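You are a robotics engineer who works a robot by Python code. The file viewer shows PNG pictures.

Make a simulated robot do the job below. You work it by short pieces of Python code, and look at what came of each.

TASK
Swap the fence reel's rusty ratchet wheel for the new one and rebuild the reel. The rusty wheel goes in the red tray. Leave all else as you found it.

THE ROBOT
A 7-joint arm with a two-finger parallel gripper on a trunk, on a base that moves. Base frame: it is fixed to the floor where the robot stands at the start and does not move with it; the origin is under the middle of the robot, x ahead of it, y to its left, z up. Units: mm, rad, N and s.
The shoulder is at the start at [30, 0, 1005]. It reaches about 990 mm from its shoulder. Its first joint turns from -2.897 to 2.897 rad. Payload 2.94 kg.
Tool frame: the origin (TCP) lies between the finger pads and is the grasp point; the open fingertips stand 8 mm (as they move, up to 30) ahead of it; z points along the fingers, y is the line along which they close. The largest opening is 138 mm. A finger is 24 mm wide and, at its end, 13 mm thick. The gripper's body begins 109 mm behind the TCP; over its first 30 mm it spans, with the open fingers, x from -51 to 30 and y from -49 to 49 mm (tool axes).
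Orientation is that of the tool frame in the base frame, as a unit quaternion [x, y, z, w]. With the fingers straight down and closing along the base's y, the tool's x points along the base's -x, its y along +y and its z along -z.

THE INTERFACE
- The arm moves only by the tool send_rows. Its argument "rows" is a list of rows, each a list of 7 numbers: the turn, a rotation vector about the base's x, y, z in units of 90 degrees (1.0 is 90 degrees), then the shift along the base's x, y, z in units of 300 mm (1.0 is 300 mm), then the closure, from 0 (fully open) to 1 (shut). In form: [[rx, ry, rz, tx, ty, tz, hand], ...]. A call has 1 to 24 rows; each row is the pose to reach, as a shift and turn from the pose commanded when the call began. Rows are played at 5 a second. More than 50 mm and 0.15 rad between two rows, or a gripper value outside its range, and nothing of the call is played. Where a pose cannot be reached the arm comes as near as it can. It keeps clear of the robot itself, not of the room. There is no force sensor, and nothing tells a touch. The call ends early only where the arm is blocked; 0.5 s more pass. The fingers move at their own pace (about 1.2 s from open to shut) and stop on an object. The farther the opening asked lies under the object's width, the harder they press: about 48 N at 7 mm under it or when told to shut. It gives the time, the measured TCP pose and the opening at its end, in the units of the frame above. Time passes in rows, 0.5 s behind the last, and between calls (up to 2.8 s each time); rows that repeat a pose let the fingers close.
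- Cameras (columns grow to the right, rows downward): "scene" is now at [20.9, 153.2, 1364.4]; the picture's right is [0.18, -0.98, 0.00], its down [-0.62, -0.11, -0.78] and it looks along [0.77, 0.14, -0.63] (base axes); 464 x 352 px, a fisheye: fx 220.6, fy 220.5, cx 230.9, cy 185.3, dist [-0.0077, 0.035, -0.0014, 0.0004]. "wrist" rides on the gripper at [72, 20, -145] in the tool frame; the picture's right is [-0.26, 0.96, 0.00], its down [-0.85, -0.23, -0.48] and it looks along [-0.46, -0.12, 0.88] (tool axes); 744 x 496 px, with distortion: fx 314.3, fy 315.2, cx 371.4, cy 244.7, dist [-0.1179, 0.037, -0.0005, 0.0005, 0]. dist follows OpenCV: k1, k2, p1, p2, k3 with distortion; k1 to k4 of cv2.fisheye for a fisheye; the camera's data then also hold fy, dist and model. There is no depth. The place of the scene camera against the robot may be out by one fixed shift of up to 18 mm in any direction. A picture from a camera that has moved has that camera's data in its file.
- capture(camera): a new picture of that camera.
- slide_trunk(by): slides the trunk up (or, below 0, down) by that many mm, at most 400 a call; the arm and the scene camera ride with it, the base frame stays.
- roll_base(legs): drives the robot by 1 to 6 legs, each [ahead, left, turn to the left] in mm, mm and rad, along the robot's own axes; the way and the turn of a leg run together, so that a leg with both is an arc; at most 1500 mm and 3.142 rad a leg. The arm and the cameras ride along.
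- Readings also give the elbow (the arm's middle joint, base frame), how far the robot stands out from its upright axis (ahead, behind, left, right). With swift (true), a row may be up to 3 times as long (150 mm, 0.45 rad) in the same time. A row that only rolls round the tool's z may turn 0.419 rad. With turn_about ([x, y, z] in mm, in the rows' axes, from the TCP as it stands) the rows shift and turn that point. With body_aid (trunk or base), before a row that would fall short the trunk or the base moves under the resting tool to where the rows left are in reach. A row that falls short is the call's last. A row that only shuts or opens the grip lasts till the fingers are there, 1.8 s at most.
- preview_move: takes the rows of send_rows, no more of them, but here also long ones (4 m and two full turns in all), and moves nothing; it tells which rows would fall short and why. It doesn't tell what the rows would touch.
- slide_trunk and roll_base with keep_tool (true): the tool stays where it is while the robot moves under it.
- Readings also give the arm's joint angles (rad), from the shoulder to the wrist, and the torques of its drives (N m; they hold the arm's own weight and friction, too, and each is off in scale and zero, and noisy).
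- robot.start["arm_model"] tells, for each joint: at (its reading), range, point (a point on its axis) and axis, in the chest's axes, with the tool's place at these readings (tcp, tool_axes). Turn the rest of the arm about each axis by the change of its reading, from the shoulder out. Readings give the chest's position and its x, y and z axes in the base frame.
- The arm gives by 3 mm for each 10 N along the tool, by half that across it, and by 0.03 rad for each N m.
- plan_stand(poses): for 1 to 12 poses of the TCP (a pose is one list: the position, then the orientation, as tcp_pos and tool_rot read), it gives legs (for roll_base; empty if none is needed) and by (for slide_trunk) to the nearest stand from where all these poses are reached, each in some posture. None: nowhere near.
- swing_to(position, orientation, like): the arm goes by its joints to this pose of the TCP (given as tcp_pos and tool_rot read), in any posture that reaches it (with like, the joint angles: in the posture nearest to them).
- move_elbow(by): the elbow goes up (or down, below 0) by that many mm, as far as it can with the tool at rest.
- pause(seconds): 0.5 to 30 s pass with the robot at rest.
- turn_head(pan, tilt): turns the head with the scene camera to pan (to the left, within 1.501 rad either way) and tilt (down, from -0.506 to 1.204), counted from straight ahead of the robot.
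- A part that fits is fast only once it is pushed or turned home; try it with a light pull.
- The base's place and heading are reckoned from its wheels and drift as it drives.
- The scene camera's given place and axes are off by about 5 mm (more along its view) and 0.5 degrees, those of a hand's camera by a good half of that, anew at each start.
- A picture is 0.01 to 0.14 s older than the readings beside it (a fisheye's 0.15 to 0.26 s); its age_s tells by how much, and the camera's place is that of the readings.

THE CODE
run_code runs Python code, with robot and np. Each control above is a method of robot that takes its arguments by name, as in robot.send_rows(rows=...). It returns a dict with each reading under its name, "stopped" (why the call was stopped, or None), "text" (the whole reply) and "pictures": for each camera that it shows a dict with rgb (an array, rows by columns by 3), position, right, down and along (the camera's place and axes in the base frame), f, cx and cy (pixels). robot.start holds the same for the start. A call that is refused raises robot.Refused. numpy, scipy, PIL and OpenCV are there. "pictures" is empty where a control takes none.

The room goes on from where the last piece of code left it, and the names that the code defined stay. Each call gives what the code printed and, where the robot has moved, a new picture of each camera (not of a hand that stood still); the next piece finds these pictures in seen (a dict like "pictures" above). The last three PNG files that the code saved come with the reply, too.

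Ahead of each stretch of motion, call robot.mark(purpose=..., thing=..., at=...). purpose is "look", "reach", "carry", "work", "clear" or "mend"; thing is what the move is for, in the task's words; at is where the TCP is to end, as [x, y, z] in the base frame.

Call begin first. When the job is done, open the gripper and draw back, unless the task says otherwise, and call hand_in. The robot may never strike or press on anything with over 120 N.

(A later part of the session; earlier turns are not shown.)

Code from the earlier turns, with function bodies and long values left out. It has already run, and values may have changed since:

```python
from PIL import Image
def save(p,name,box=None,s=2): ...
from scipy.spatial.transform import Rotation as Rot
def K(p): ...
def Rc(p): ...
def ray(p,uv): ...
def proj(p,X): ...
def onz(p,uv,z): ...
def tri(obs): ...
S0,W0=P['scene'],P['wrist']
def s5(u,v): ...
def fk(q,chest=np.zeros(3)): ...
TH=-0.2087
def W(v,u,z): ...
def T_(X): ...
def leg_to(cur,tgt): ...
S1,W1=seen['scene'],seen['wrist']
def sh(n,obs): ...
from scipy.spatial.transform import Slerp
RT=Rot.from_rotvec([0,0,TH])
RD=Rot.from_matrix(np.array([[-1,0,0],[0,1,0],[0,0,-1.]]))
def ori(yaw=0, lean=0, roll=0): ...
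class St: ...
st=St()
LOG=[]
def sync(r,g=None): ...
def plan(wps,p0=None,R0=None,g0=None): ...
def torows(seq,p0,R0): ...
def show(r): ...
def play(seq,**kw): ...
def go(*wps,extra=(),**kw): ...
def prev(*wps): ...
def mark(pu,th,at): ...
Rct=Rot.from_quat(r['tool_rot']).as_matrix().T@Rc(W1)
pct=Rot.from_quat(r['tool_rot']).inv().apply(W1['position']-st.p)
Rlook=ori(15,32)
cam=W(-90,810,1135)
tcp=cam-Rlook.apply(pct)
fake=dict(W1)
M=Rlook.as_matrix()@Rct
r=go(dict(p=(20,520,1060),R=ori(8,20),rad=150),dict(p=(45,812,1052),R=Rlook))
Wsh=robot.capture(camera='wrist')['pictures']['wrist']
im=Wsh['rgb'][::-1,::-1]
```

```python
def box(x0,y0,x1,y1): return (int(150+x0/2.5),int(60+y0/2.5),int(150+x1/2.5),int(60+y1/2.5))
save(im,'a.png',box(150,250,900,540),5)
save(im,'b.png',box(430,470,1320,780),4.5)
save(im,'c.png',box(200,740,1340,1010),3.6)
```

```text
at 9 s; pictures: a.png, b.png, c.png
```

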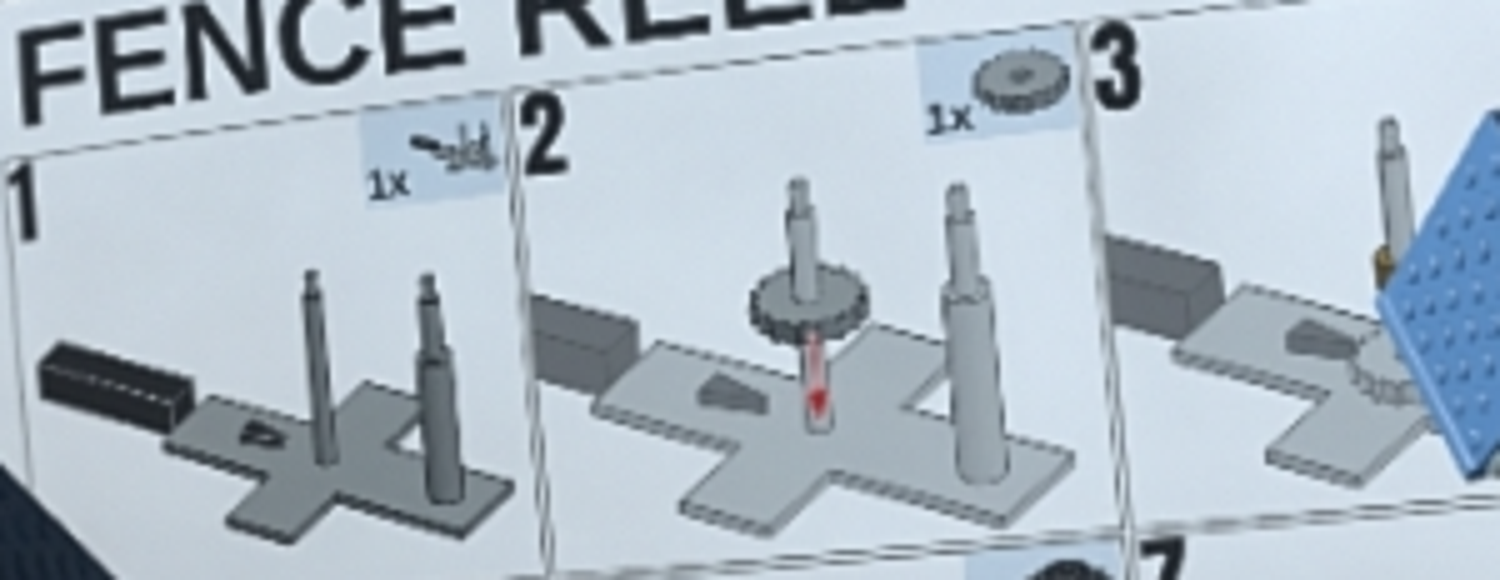

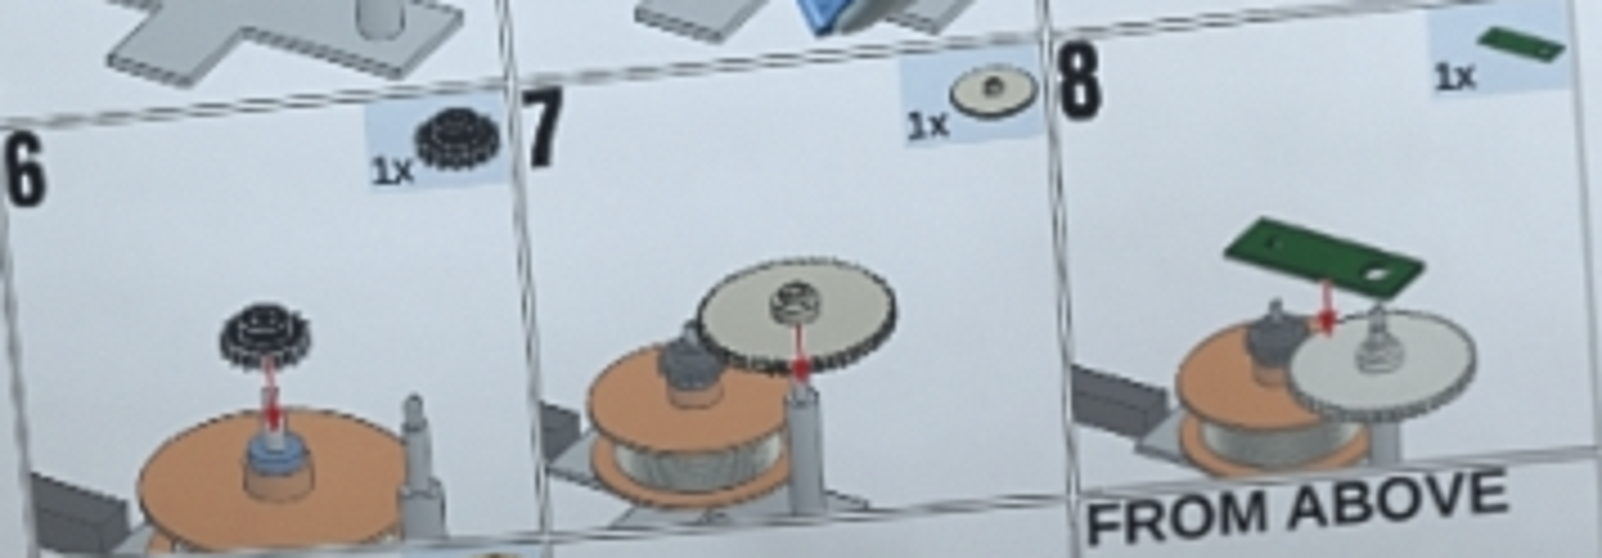

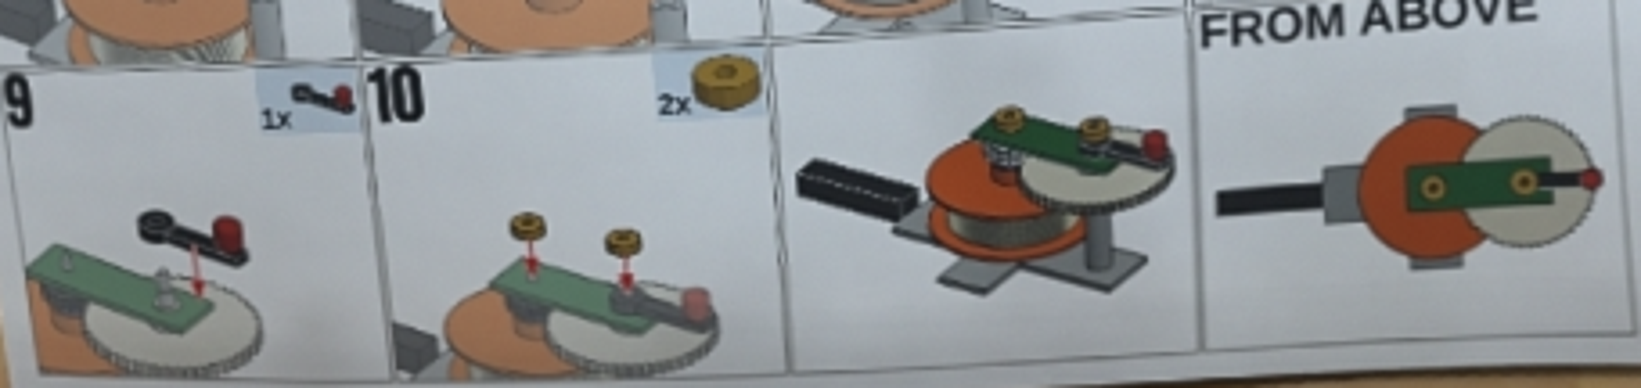

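```python
sh('capL',[(S0,s5(782,218)),(S1,(255+402/12,140+205/12))]);sh('capR',[(S0,s5(892,218)),(S1,(255+712/12,140+205/12))])
for z in (950,960,970): print(T_(onz(W1,(480+930/5,230+722/5),z)))
print('tray',T_(onz(W1,[(264,118),(396,80),(417,190),(301,217)],862)))
print('frame end',T_(onz(W1,[(480+107/5,230+335/5),(480+120/5,230+490/5)],828)))
mark('reach','brass cap of the fence reel',(385,400,1000))
r=robot.slide_trunk(by=200);st.p=st.p+[0,0,200];show(r)
prev(dict(p=(220,600,1210),R=ori(15,10),rad=150),dict(p=(310,440,1075),R=ori(15,0)))
```

```text
capL [377.16 482.55 975.37] [[0.1, -0.3], [-0.1, 0.3]]
capR [378.32 391.97 990.34] [[-0.1, 0.3], [0.1, -0.4]]
[397.48 498.93 950.  ]
[380.81 487.43 960.  ]
[364.14 475.93 970.  ]
tray [[ 50.77 153.83 862.  ]
 [ 52.34 276.7  862.  ]
 [154.68 274.14 862.  ]
 [152.05 152.35 862.  ]]
frame end [[343.17 358.88 828.  ]
 [402.07 359.88 828.  ]]
t 12.6 tcp [  46.16  812.49 1252.4 ] cmd [  45.  812. 1252.] rot err [-2.  3. -2.] grip 137.9 stopped None
   q [-1.847, 1.525, -2.334, 1.799, 1.475, 1.761, -0.251] tau [1.1, -15.66, -8.76, -1.9, 0.06, -0.93, 0.12] trunk [-425.0, 29.0]
rows 13
every row is in reach
at 13 s; pictures: scene, wrist
```

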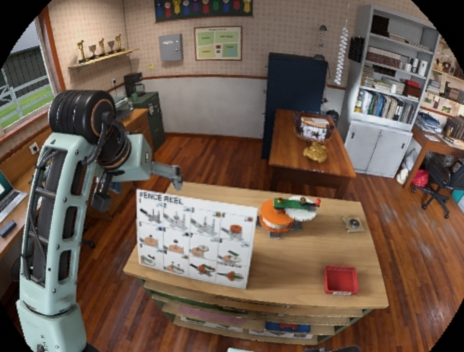

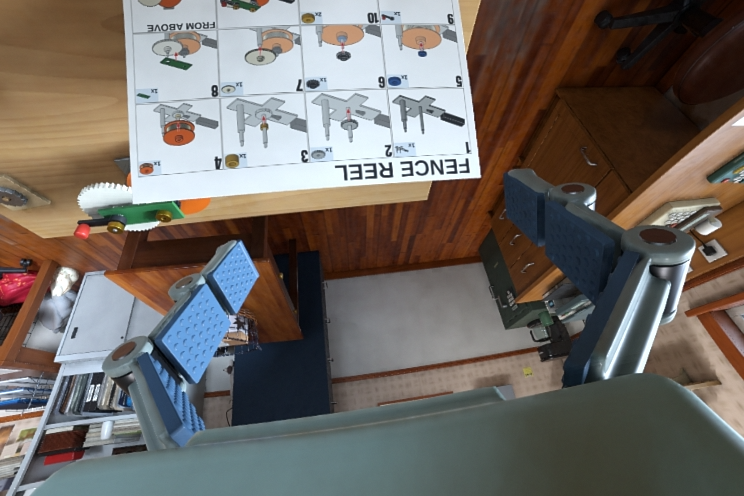

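```python
W2=seen['wrist'];S2=seen['scene']
r=go(dict(p=(220,600,1210),R=ori(15,10),rad=150),dict(p=(335,420,1045),R=ori(15,0)))
VW={}
def cap(name=None):
    p=robot.capture(camera='wrist')['pictures']['wrist'];p['tcp']=np.array(st.r['tcp_pos'],float);p['rot']=np.array(st.r['tool_rot'],float);p['cmd']=(st.p.copy(),st.R,st.g);p['grip']=st.r['grip_width'];p['q']=st.r['joint angles']
    if name: VW[name]=p
    return p
A1=cap('A1')
save(A1,'a.png',(220,60,560,400),4)
print(A1['position'],st.r['tcp_pos'])
```

```text
t 15.8 tcp [ 336.2   419.87 1044.7 ] cmd [ 335.  420. 1045.] rot err [6. 4. 3.] grip 137.9 stopped None
   q [-0.616, 1.326, -1.529, 1.203, 1.328, 1.627, -0.85] tau [0.53, -20.23, -9.0, -2.31, 0.0, -0.23, -0.03] trunk [-425.0, 29.0]
[ 717.2  199.6 1190.1] [789.1, 183.8, 1044.7]
at 16 s; pictures: scene, wrist, a.png
```

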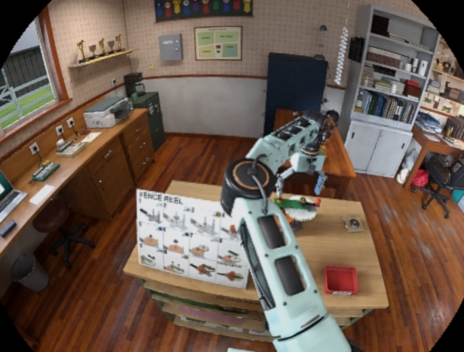

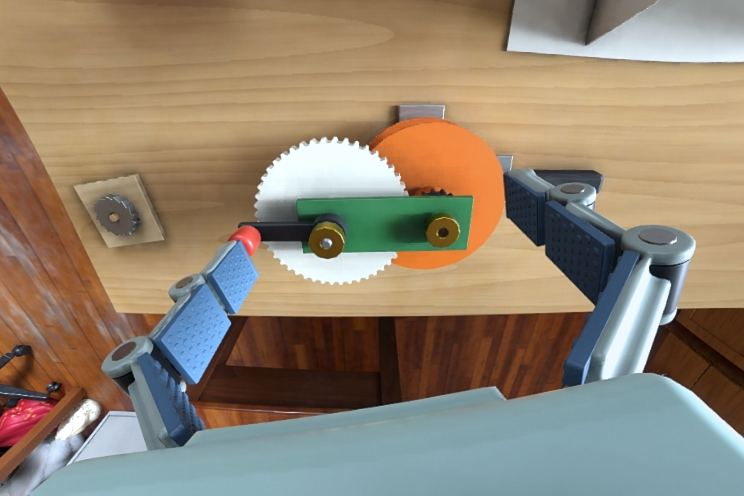

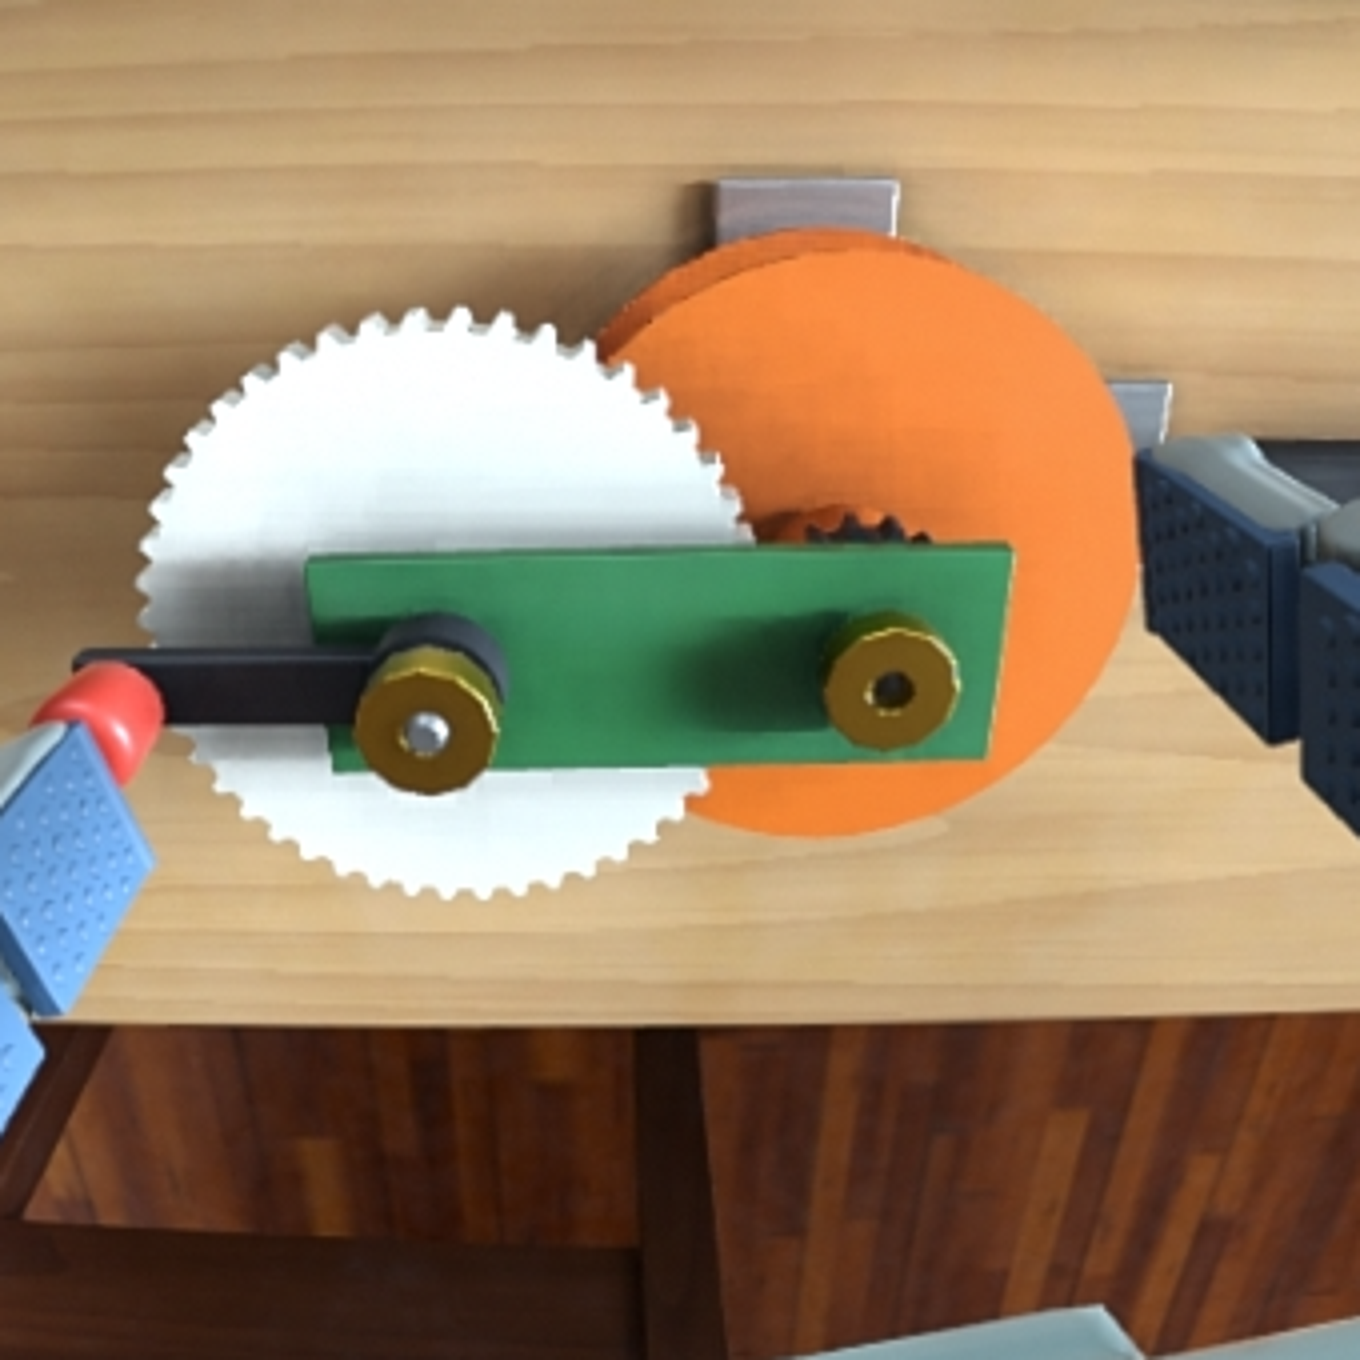

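```python
def px(box,s,X,Y): return (box[0]+X/s-0.5,box[1]+Y/s-0.5)
a1=lambda X,Y: px((220,60),4,X,Y)
w1=lambda X,Y: px((480,230),5,X,Y)
save(W2,'a.png',(60,160,240,260),8)
save(W1,'b.png',(630,330,700,390),14)
sh('bridge near-left top',[(A1,a1(1015,550)),(W1,w1(1025,572))])
sh('bridge near-right top',[(A1,a1(307,562)),(W1,w1(335,730))])
sh('cap L',[(A1,a1(891,690)),(W1,w1(935,728))])
sh('wheel',[(A1,(113.5,216)),(W1,(330,373.5)),(W0,(443.5,384.5))])
sh('plate',[(A1,(73,185)),(W1,(291,354)),(W0,(360+153/3,60+905/3))])
sh('plate',[(A1,(139,173.5)),(W1,(345,337)),(W0,(360+328/3,60+886/3))])
sh('sheet back',[(A1,(506,50)),(W1,(663,182))])
```

```text
bridge near-left top [345.22 502.52 954.27] [[0.1, -0.0], [-0.0, 0.0]]
bridge near-right top [347.52 361.7  955.07] [[0.2, -0.1], [-0.1, 0.1]]
cap L [368.71 477.72 968.5 ] [[1.1, -0.7], [-0.9, 0.6]]
wheel [409.03  90.43 840.59] [[0.9, 1.5], [-2.1, -1.4], [1.3, 0.7]]
plate [370.03  38.96 826.05] [[2.0, 0.4], [-2.0, -1.0], [0.8, 1.3]]
plate [359.87 130.26 823.65] [[-0.3, 2.0], [-1.2, -0.2], [1.3, -1.2]]
sheet back [228.72 560.74 827.5 ] [[0.7, -0.5], [-0.7, 0.4]]
at 16 s; pictures: a.png, b.png
```

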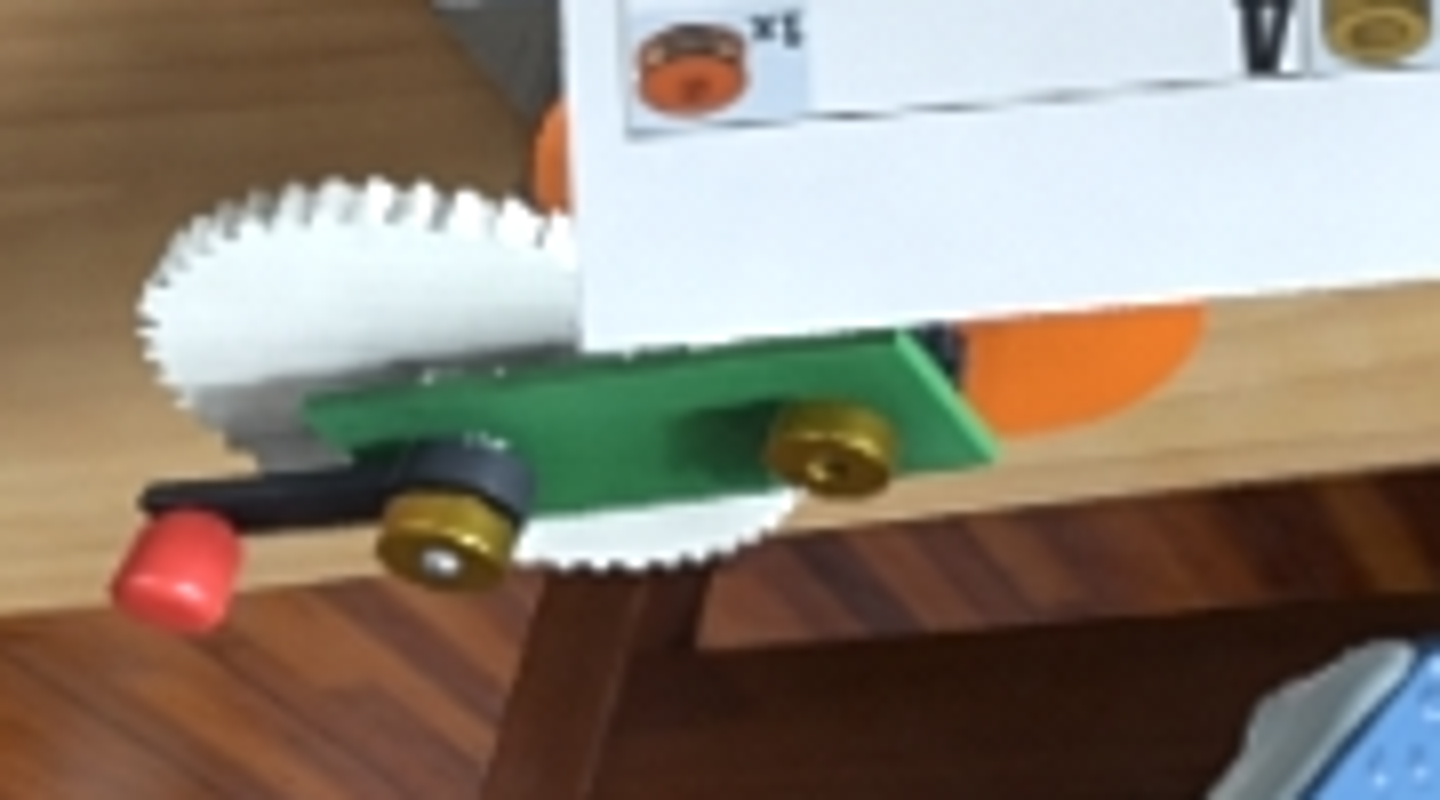

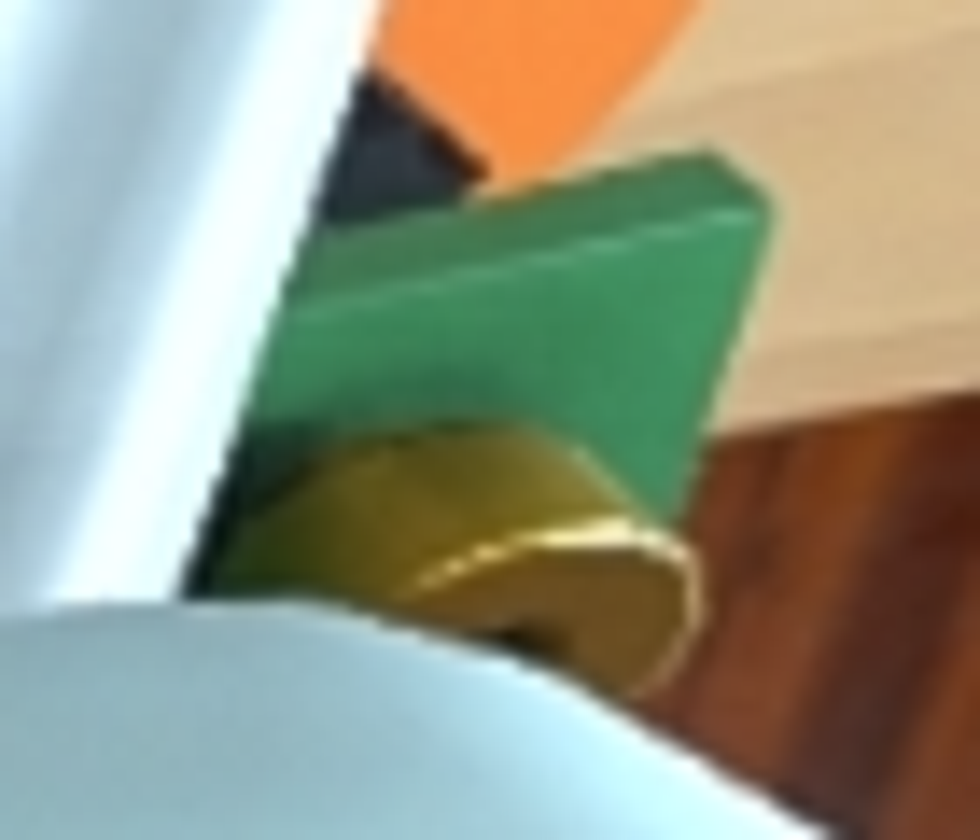

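```python
w2=lambda X,Y: px((60,160),8,X,Y)
sh('cap L',[(A1,a1(891,690)),(W1,w1(935,728)),(W2,w2(828,466))])
sh('cap R',[(A1,a1(426,733)),(W2,w2(440,560))])
sh('bridge NL',[(A1,a1(1015,550)),(W1,w1(1025,572)),(W2,w2(893,340))])
sh('bridge FL',[(A1,a1(990,758)),(W2,w2(988,463))])
sh('bridge NR',[(A1,a1(307,562)),(W1,w1(335,730)),(W2,w2(297,410))])
print('bridge',T_(onz(A1,[a1(1015,550),a1(990,758),a1(307,562),a1(335,772)],954.5)))
print('capL',T_(onz(A1,[a1(824,688),a1(960,690),a1(891,690)],966)))
print('capR',T_(onz(A1,[a1(355,733),a1(497,733),a1(426,733)],978)))
print('gear',T_(onz(A1,[a1(137,580),a1(460,312),a1(483,898)],936)))
print('spool',T_(onz(A1,[a1(1138,520),a1(850,250),a1(820,835)],900)))
print('crank',T_(onz(A1,[a1(75,660),a1(370,657),a1(350,722),a1(165,722)],965)))
save(A1,'a.png',(490,150,710,400),5)
save(A1,'b.png',(90,220,280,450),5)
```

```text
cap L [366.89 477.08 967.13] [[0.1, -3.6], [-2.3, -1.6], [0.9, 2.2]]
cap R [372.45 384.47 975.42] [[-2.3, -3.2], [1.5, 1.0]]
bridge NL [343.26 501.82 952.77] [[-1.0, -3.0], [-1.6, -2.3], [1.1, 2.4]]
bridge FL [389.69 502.36 951.94] [[-2.2, -4.1], [1.3, 1.7]]
bridge NR [346.06 361.11 952.56] [[-0.1, -2.9], [-1.7, -2.6], [1.2, 2.6]]
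bridge [[345.16 502.4  954.5 ]
 [392.33 503.99 954.5 ]
 [347.86 361.39 954.5 ]
 [395.67 362.29 954.5 ]]
capL [[370.14 464.11 966.  ]
 [370.53 491.55 966.  ]
 [370.56 477.59 966.  ]]
capR [[373.85 372.82 978.  ]
 [373.86 400.07 978.  ]
 [373.85 386.49 978.  ]]
gear [[358.3  318.68 936.  ]
 [302.83 392.23 936.  ]
 [441.61 390.69 936.  ]]
spool [[356.16 551.13 900.  ]
 [294.87 474.75 900.  ]
 [446.25 479.56 900.  ]]
crank [[364.18 314.6  965.  ]
 [363.83 374.44 965.  ]
 [378.16 369.12 965.  ]
 [378.11 330.88 965.  ]]
at 16 s; pictures: a.png, b.png
```

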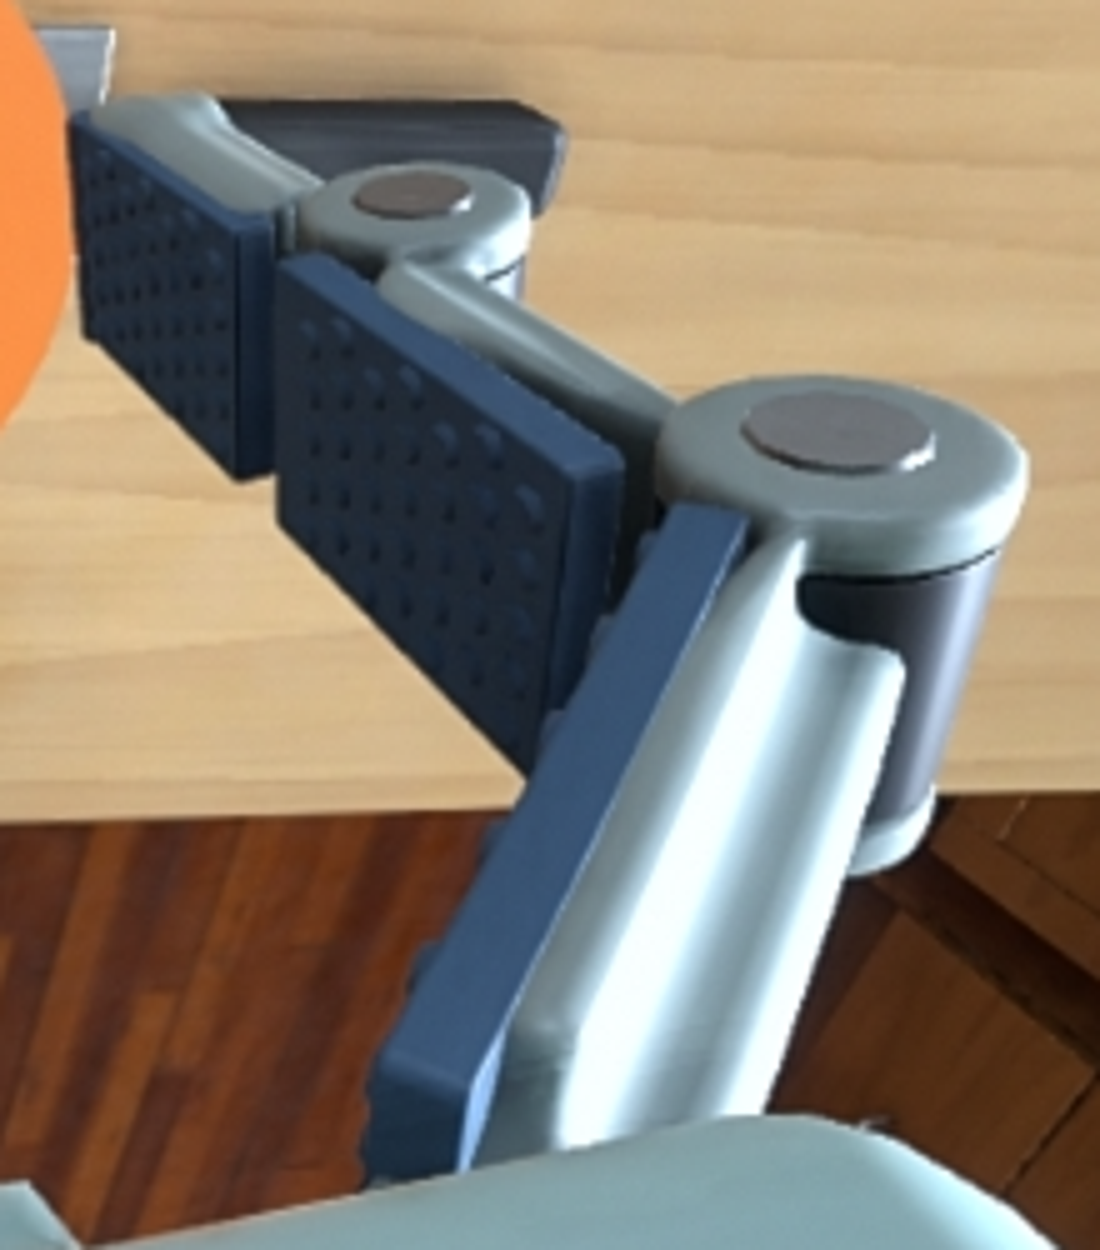

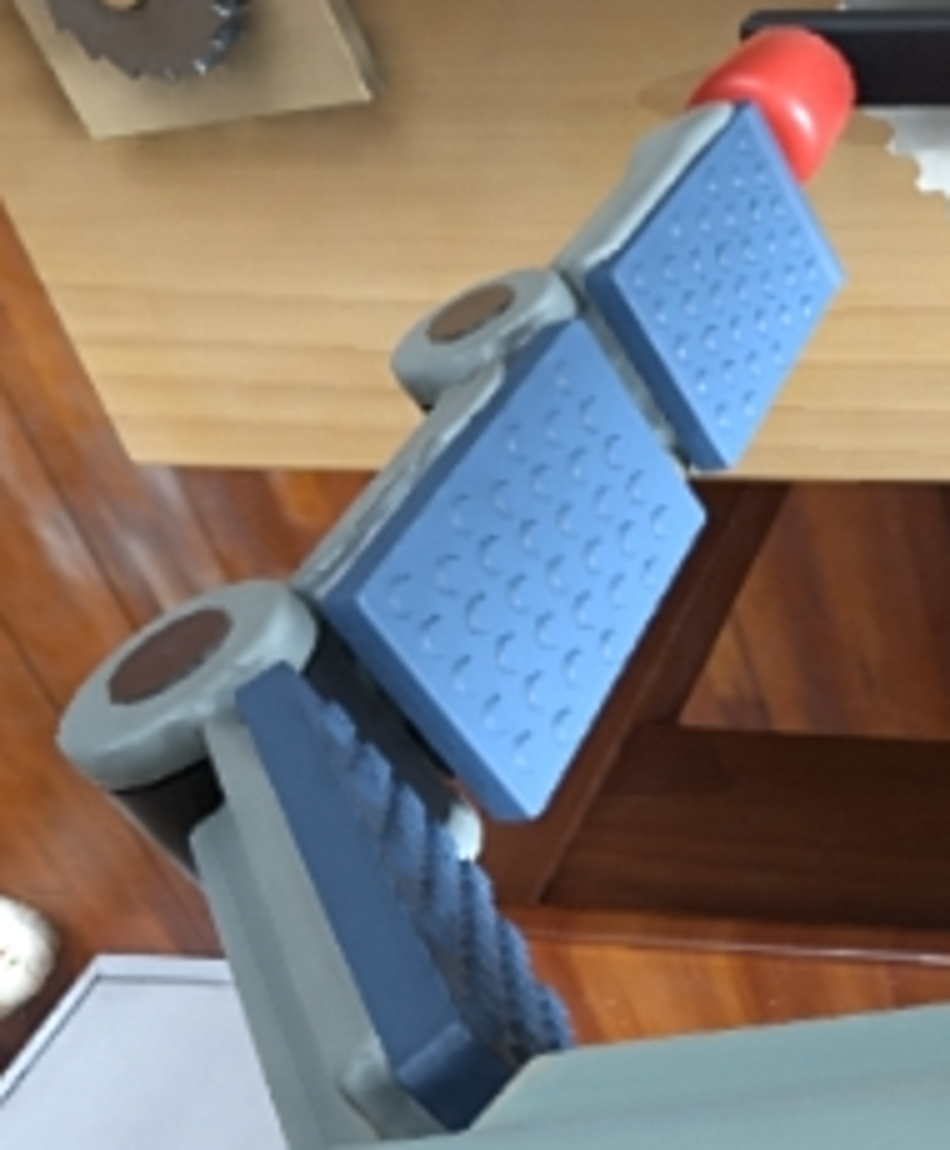

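```python
Rs=[];ps=[]
for p,tp,tq in [(A1,A1['tcp'],A1['rot']),(W1,[538.0,50.3,1015.1],[0.103,0.995,0,0]),(W0,robot.start['tcp_pos'],robot.start['tool_rot'])]:
    R=Rot.from_quat(tq);Rs.append(R.inv()*Rot.from_matrix(Rc(p)));ps.append(R.inv().apply(p['position']-np.array(tp)))
    print(ps[-1],Rs[-1].as_rotvec()*1000)
Rct=Rot.concatenate(Rs).mean().as_matrix();pct=np.array([72,20,-145.])
def camT(dp=np.zeros(3),dr=np.zeros(3)):
    c={k:A1[k] for k in ('f','fy','cx','cy','dist','model')};M=Rot.from_rotvec(dr).as_matrix()@Rct
    c.update(position=pct+dp,right=M[:,0],down=M[:,1],along=M[:,2]);return c
def onplane(p,uv,ax,val):
    d=np.atleast_2d(ray(p,uv));t=(val-p['position'][ax])/d[:,ax];return p['position']+d*t[:,None]
padR=[px((490,150),5,*x) for x in [(68,118),(85,335),(236,232),(238,478)]]
padL=[px((90,220),5,*x) for x in [(750,105),(845,275),(608,268),(728,465)]]
C=camT()
print(onplane(C,padR,1,69));print(onplane(C,padL,1,-69))
```

```text
[  71.46   20.69 -145.  ] [-344.75 -453.83 1791.76]
[  71.57   19.76 -145.4 ] [-345.72 -454.87 1792.4 ]
[  72.04   19.16 -143.3 ] [-346.42 -454.78 1789.67]
[[ 18.73  69.    -3.33]
 [ -3.95  69.    -3.38]
 [ 19.85  69.   -37.56]
 [ -1.77  69.   -37.09]]
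[[ 16.28 -69.     1.97]
 [ -7.28 -69.     3.33]
 [ 17.55 -69.   -31.63]
 [ -5.87 -69.   -31.48]]
at 16 s; pictures: none, as the robot has not moved
```

```python
R90=ori(90)
mark('reach','brass cap on the spool axle',(370,477,985))
prev(dict(p=(370,477,1025),R=R90,g=0.67))
r=go(dict(p=(370,477,1025),R=R90,g=0.67))
A2=cap('A2')
save(A2,'a.png',(220,60,560,400),4)
print(A2['position'],st.r['tcp_pos'])
```

```text
rows 11
every row is in reach
t 18.4 tcp [ 371.76  478.81 1027.2 ] cmd [ 370.  477. 1025.] rot err [-3.  0. -7.] grip 44.7 stopped None
   q [-0.588, 1.323, -1.41, 0.983, 1.274, 1.576, -1.943] tau [1.01, -20.47, -7.44, -2.85, -0.07, -0.18, 0.11] trunk [-425.0, 29.0]
[ 800.9  168.5 1169.9] [836.1, 234.1, 1027.2]
at 18 s; pictures: scene, wrist, a.png
```

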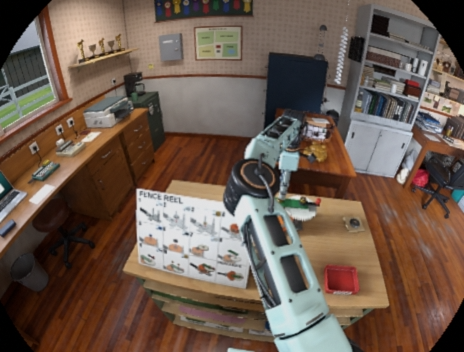

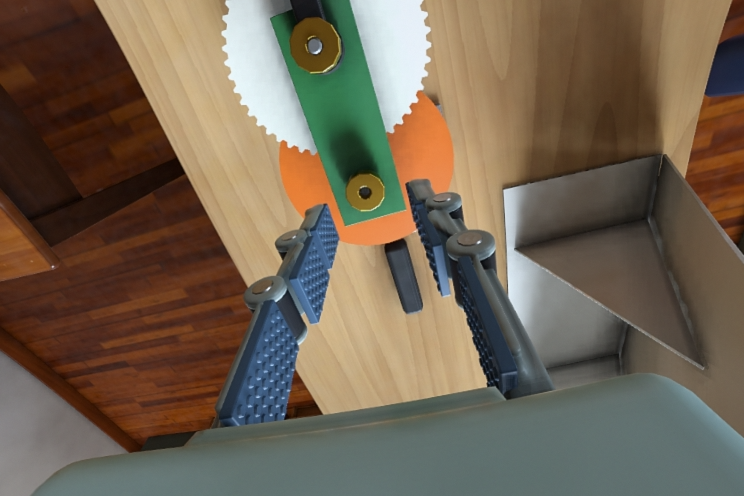

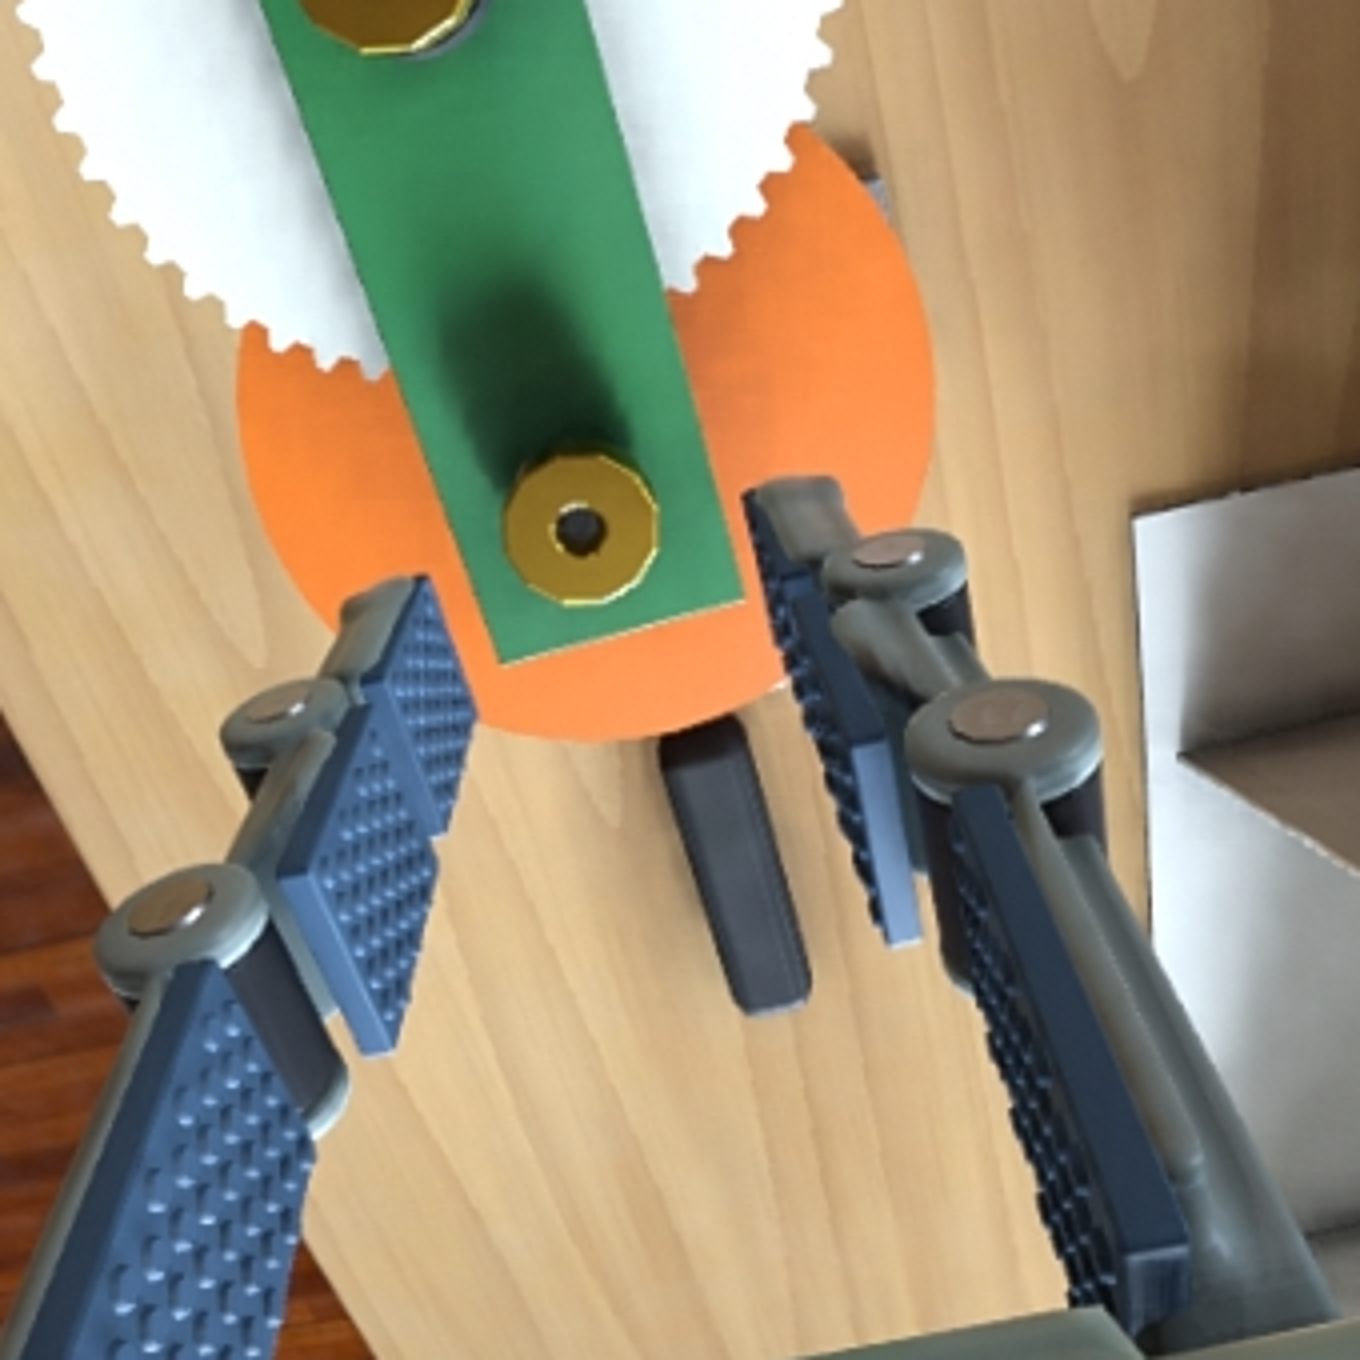

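```python
def zoom(p,box,s,name,grid=10):
    from PIL import ImageDraw
    im=Image.fromarray(p['rgb']).crop(box);im=im.resize((im.width*s,im.height*s),Image.BICUBIC);d=ImageDraw.Draw(im)
    if grid:
        for x in range((box[0]//grid+1)*grid,box[2],grid):
            X=(x-box[0]+0.5)*s;d.line([(X,0),(X,8)],fill=(255,255,0));d.text((X+2,8),str(x),fill=(255,255,0))
        for y in range((box[1]//grid+1)*grid,box[3],grid):
            Y=(y-box[1]+0.5)*s;d.line([(0,Y),(8,Y)],fill=(255,255,0));d.text((10,Y-5),str(y),fill=(255,255,0))
    if name: im.save(name)
    return im
zoom(A2,(260,0,380,90),10,'a.png')
zoom(A2,(310,160,440,250),10,'b.png')
zoom(A1,(285,185,485,270),8,'c.png')
R=Rot.from_quat(A2['rot']);print(R.inv().apply(A2['position']-A2['tcp']),(R.inv()*Rot.from_matrix(Rc(A2))).as_rotvec()*1000)
```

```text
[  72.01   20.32 -142.5 ] [-350.84 -453.31 1788.75]
at 18 s; pictures: a.png, b.png, c.png
```

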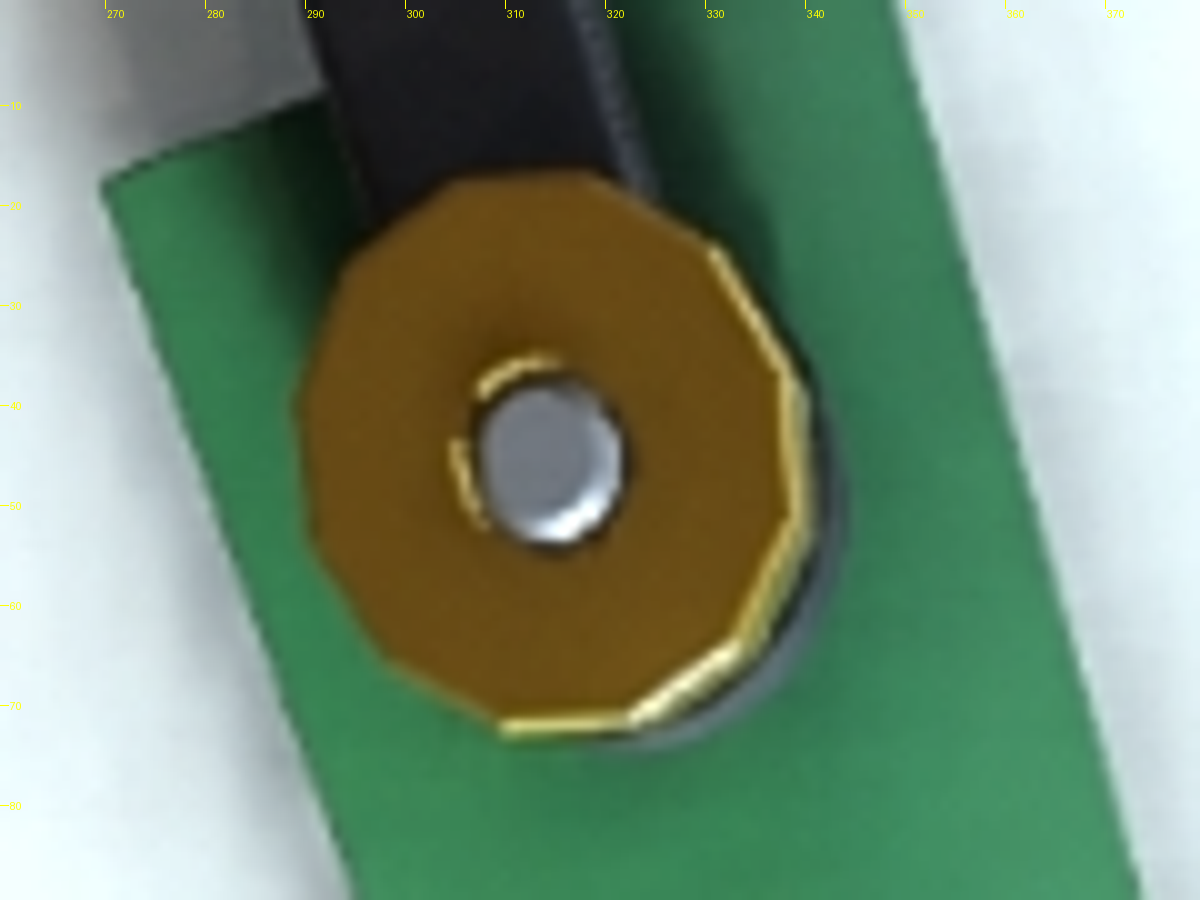

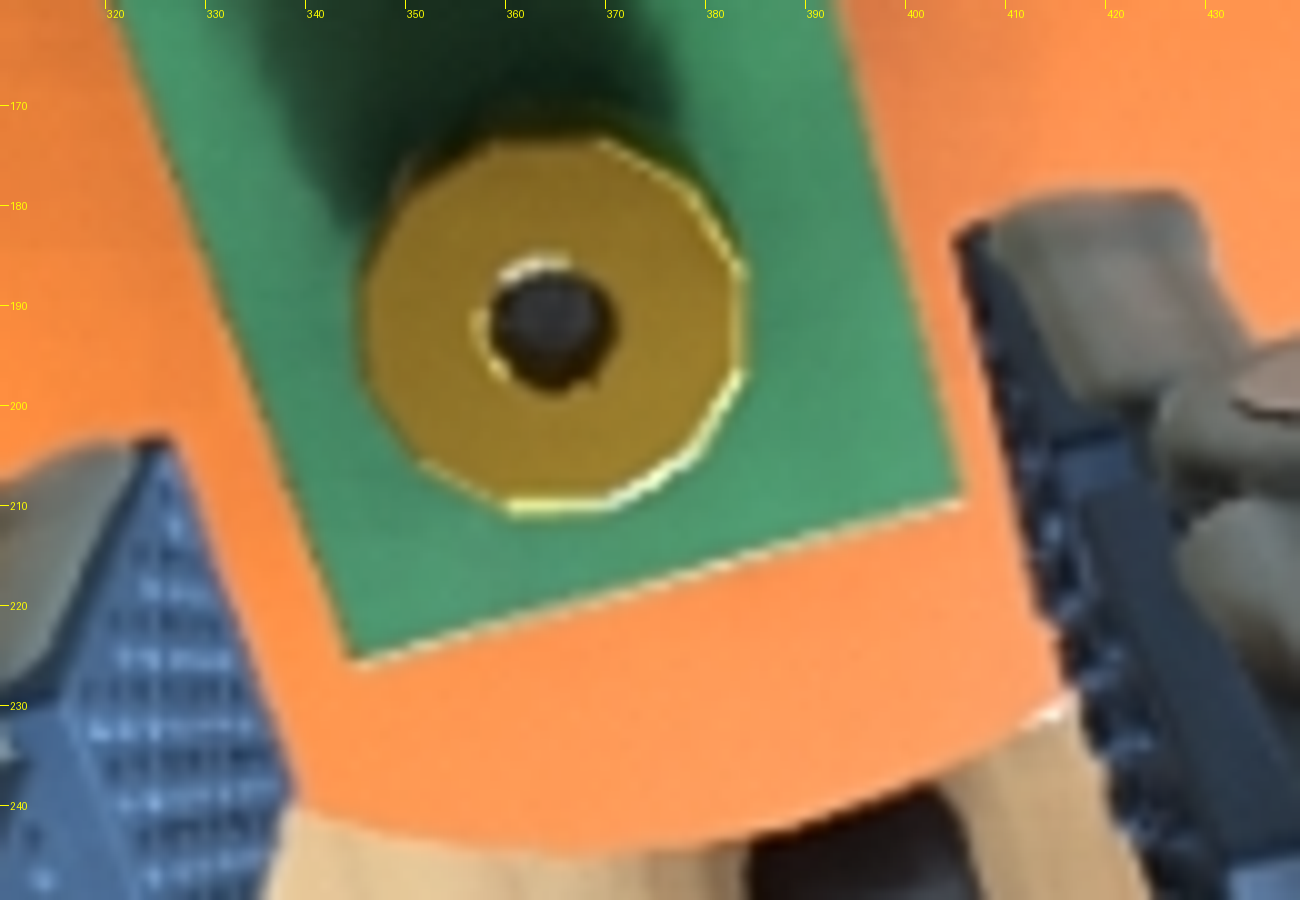

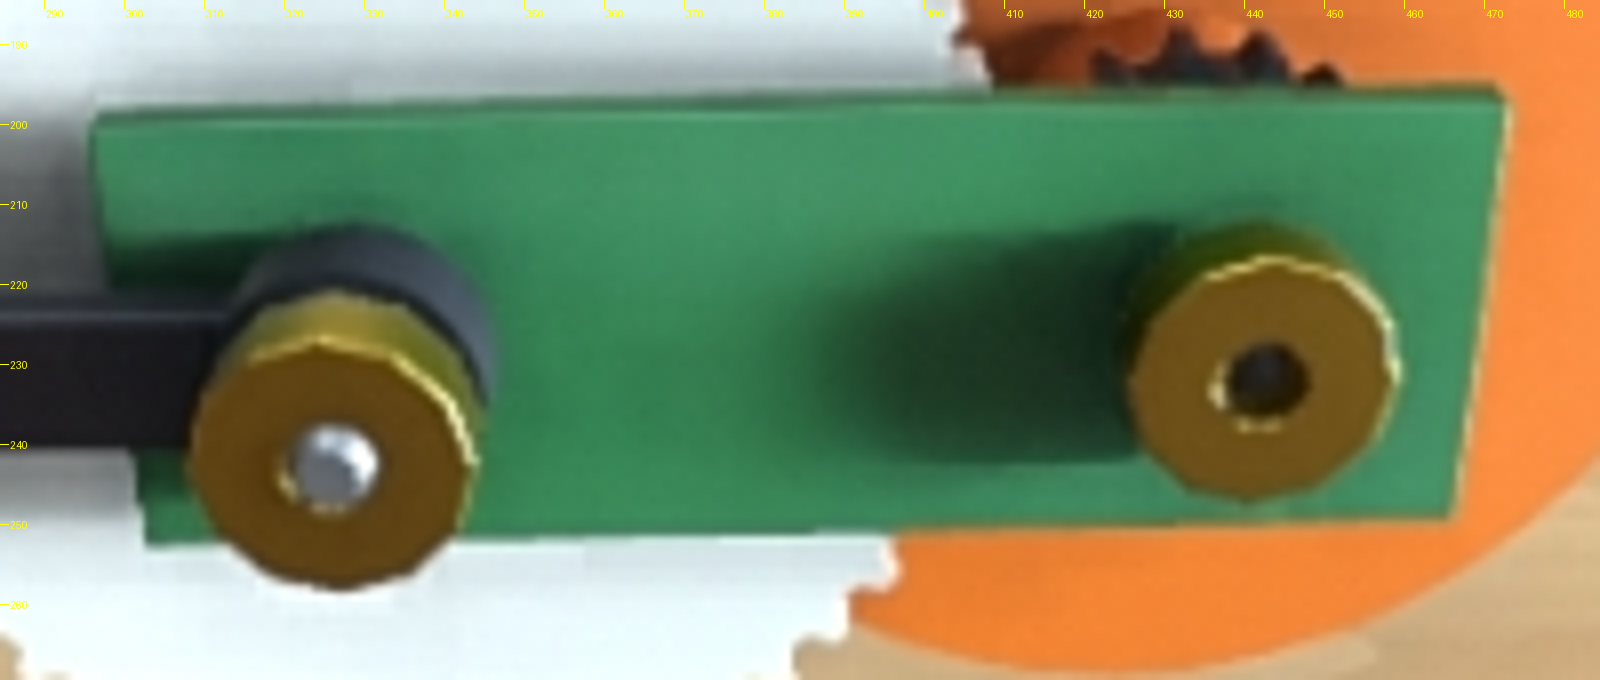

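```python
from scipy.optimize import least_squares
a2=lambda X,Y: px((220,60),4,X,Y)
padobs=[] # (opening id, side, xsign, zlevel, uv)
for sd,pp in ((1,padR),(-1,padL)):
    for (xs,zl),uv in zip([(1,0),(-1,0),(1,1),(-1,1)],pp): padobs.append((0,sd,xs,zl,uv))
padobs+=[(0,-1,1,2,px((90,220),5,358,598)),(0,-1,-1,2,px((90,220),5,543,815)),(0,1,1,2,px((490,150),5,570,478))]
padobs+=[(1,1,1,0,(405,183.3)),(1,-1,1,0,(326.3,203.0)),(1,-1,-1,0,(339.2,239.2)),(1,-1,1,1,(315.7,230.5)),(1,1,1,1,(415,204.5)),
 (1,-1,1,2,a2(303,877)),(1,-1,-1,2,a2(397,1048)),(1,1,1,2,a2(857,745)),(1,1,-1,2,a2(893,945))]
def padres(dp,dr,g):
    b,w,w2_,z0,z1,l1,l2,xo=g;C=camT(dp,dr);res=[]
    for o,sd,xs,zl,uv in padobs:
        X=[xo+xs*(w if zl<2 else w2_),sd*([137.9,44.7][o]/2+b),[z0,z1][o]-[0,l1,l2][zl]]
        res+=list((proj(C,X)-uv)/0.7)
    return res
def f(x):
    return np.r_[padres(x[:3],x[3:6]/1000,x[6:]),x[:3]/3,x[3:6]/6,(x[9]-8)/2,x[13]/0.3,(x[6]-0.7)/1]
s=least_squares(f,np.r_[np.zeros(6),0.7,12,12,8,28,35,70,0]);print(s.x);print(s.fun*0.7);print(np.sqrt(np.diag(np.linalg.inv(s.jac.T@s.jac))))
```

```text
[-5.44 -2.43  0.82 -7.19 12.68 -3.3   2.67 11.74 11.36  7.64 29.32 35.   76.51  0.05]
[ 0.73 -0.36  0.63 -1.41 -0.26 -0.23  0.43  0.81  0.52 -1.31 -0.95 -0.4   1.33  0.65  0.43  0.64  0.98  0.82 -2.12  0.66 -1.23 -0.54  3.32 -0.69 -1.66  1.11
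 -2.39 -0.35 -0.48 -1.27  1.35 -0.43  2.94 -1.49 -0.    1.23 -1.91  0.67 -1.13  1.16 -1.27 -0.57  0.19 -0.84  1.48 -0.39 -0.13  0.13  1.38]
[0.48 0.4  1.72 2.11 2.76 1.73 0.18 0.11 0.13 1.68 1.72 0.41 0.47 0.3 ]
at 18 s; pictures: none, as the robot has not moved
```

```python
def padres(dp,dr,g):
    b,w,w2_,z0,z1,l1,l2,xo,t0,t1,b2=g;C=camT(dp,dr);res=[]
    for o,sd,xs,zl,uv in padobs:
        l=[0,l1,l2][zl]
        X=[xo+xs*(w if zl<2 else w2_),sd*([137.9,44.7][o]/2+b+[t0,t1][o]*l/100+(b2 if zl==2 else 0)),[z0,z1][o]-l]
        res+=list((proj(C,X)-uv)/0.7)
    return res
def f(x):
    return np.r_[padres(x[:3],x[3:6]/1000,x[6:]),x[:3]/3,x[3:6]/6,(x[9]-8)/2,x[13]/3,(x[6]-0.7)/1,x[14:17]/3]
s=least_squares(f,np.r_[np.zeros(6),0.7,12,12,8,28,35,70,0,0,0,0]);print(s.x);print(s.fun*0.7);print(np.sqrt(np.diag(np.linalg.inv(s.jac.T@s.jac))))
zoom(A2,(480,130,700,280),6,'a.png')
zoom(A1,(380,0,620,130),6,'b.png')
zoom(W1,(560,0,744,200),6,'c.png')
```

```text
[-2.09 -2.07  4.75 -4.18 -6.67 -1.66  0.54 11.58 11.39  5.89 26.81 32.27 72.07  2.09  3.78  4.29 -0.52]
[ 0.23  0.31 -0.05 -0.44 -0.02  0.03  0.27  0.68  0.39 -0.62 -0.53  0.26  1.05  1.07  0.55  0.37  0.9   0.61 -1.54 -0.44 -0.41 -0.78  0.32 -0.06  0.1   0.59
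 -0.38 -0.6  -0.32 -1.46  0.3  -0.37  0.98 -1.13 -1.37  1.2  -0.45  0.24  0.18  0.64 -0.49 -0.48  1.11 -0.49 -0.78 -0.19 -0.74  0.49 -0.11  0.88  1.   -0.12]
[2.15 0.44 1.77 2.25 4.32 1.81 0.31 0.13 0.15 1.69 1.74 0.5  0.63 2.15 0.88 0.76 0.43]
at 18 s; pictures: a.png, b.png, c.png
```

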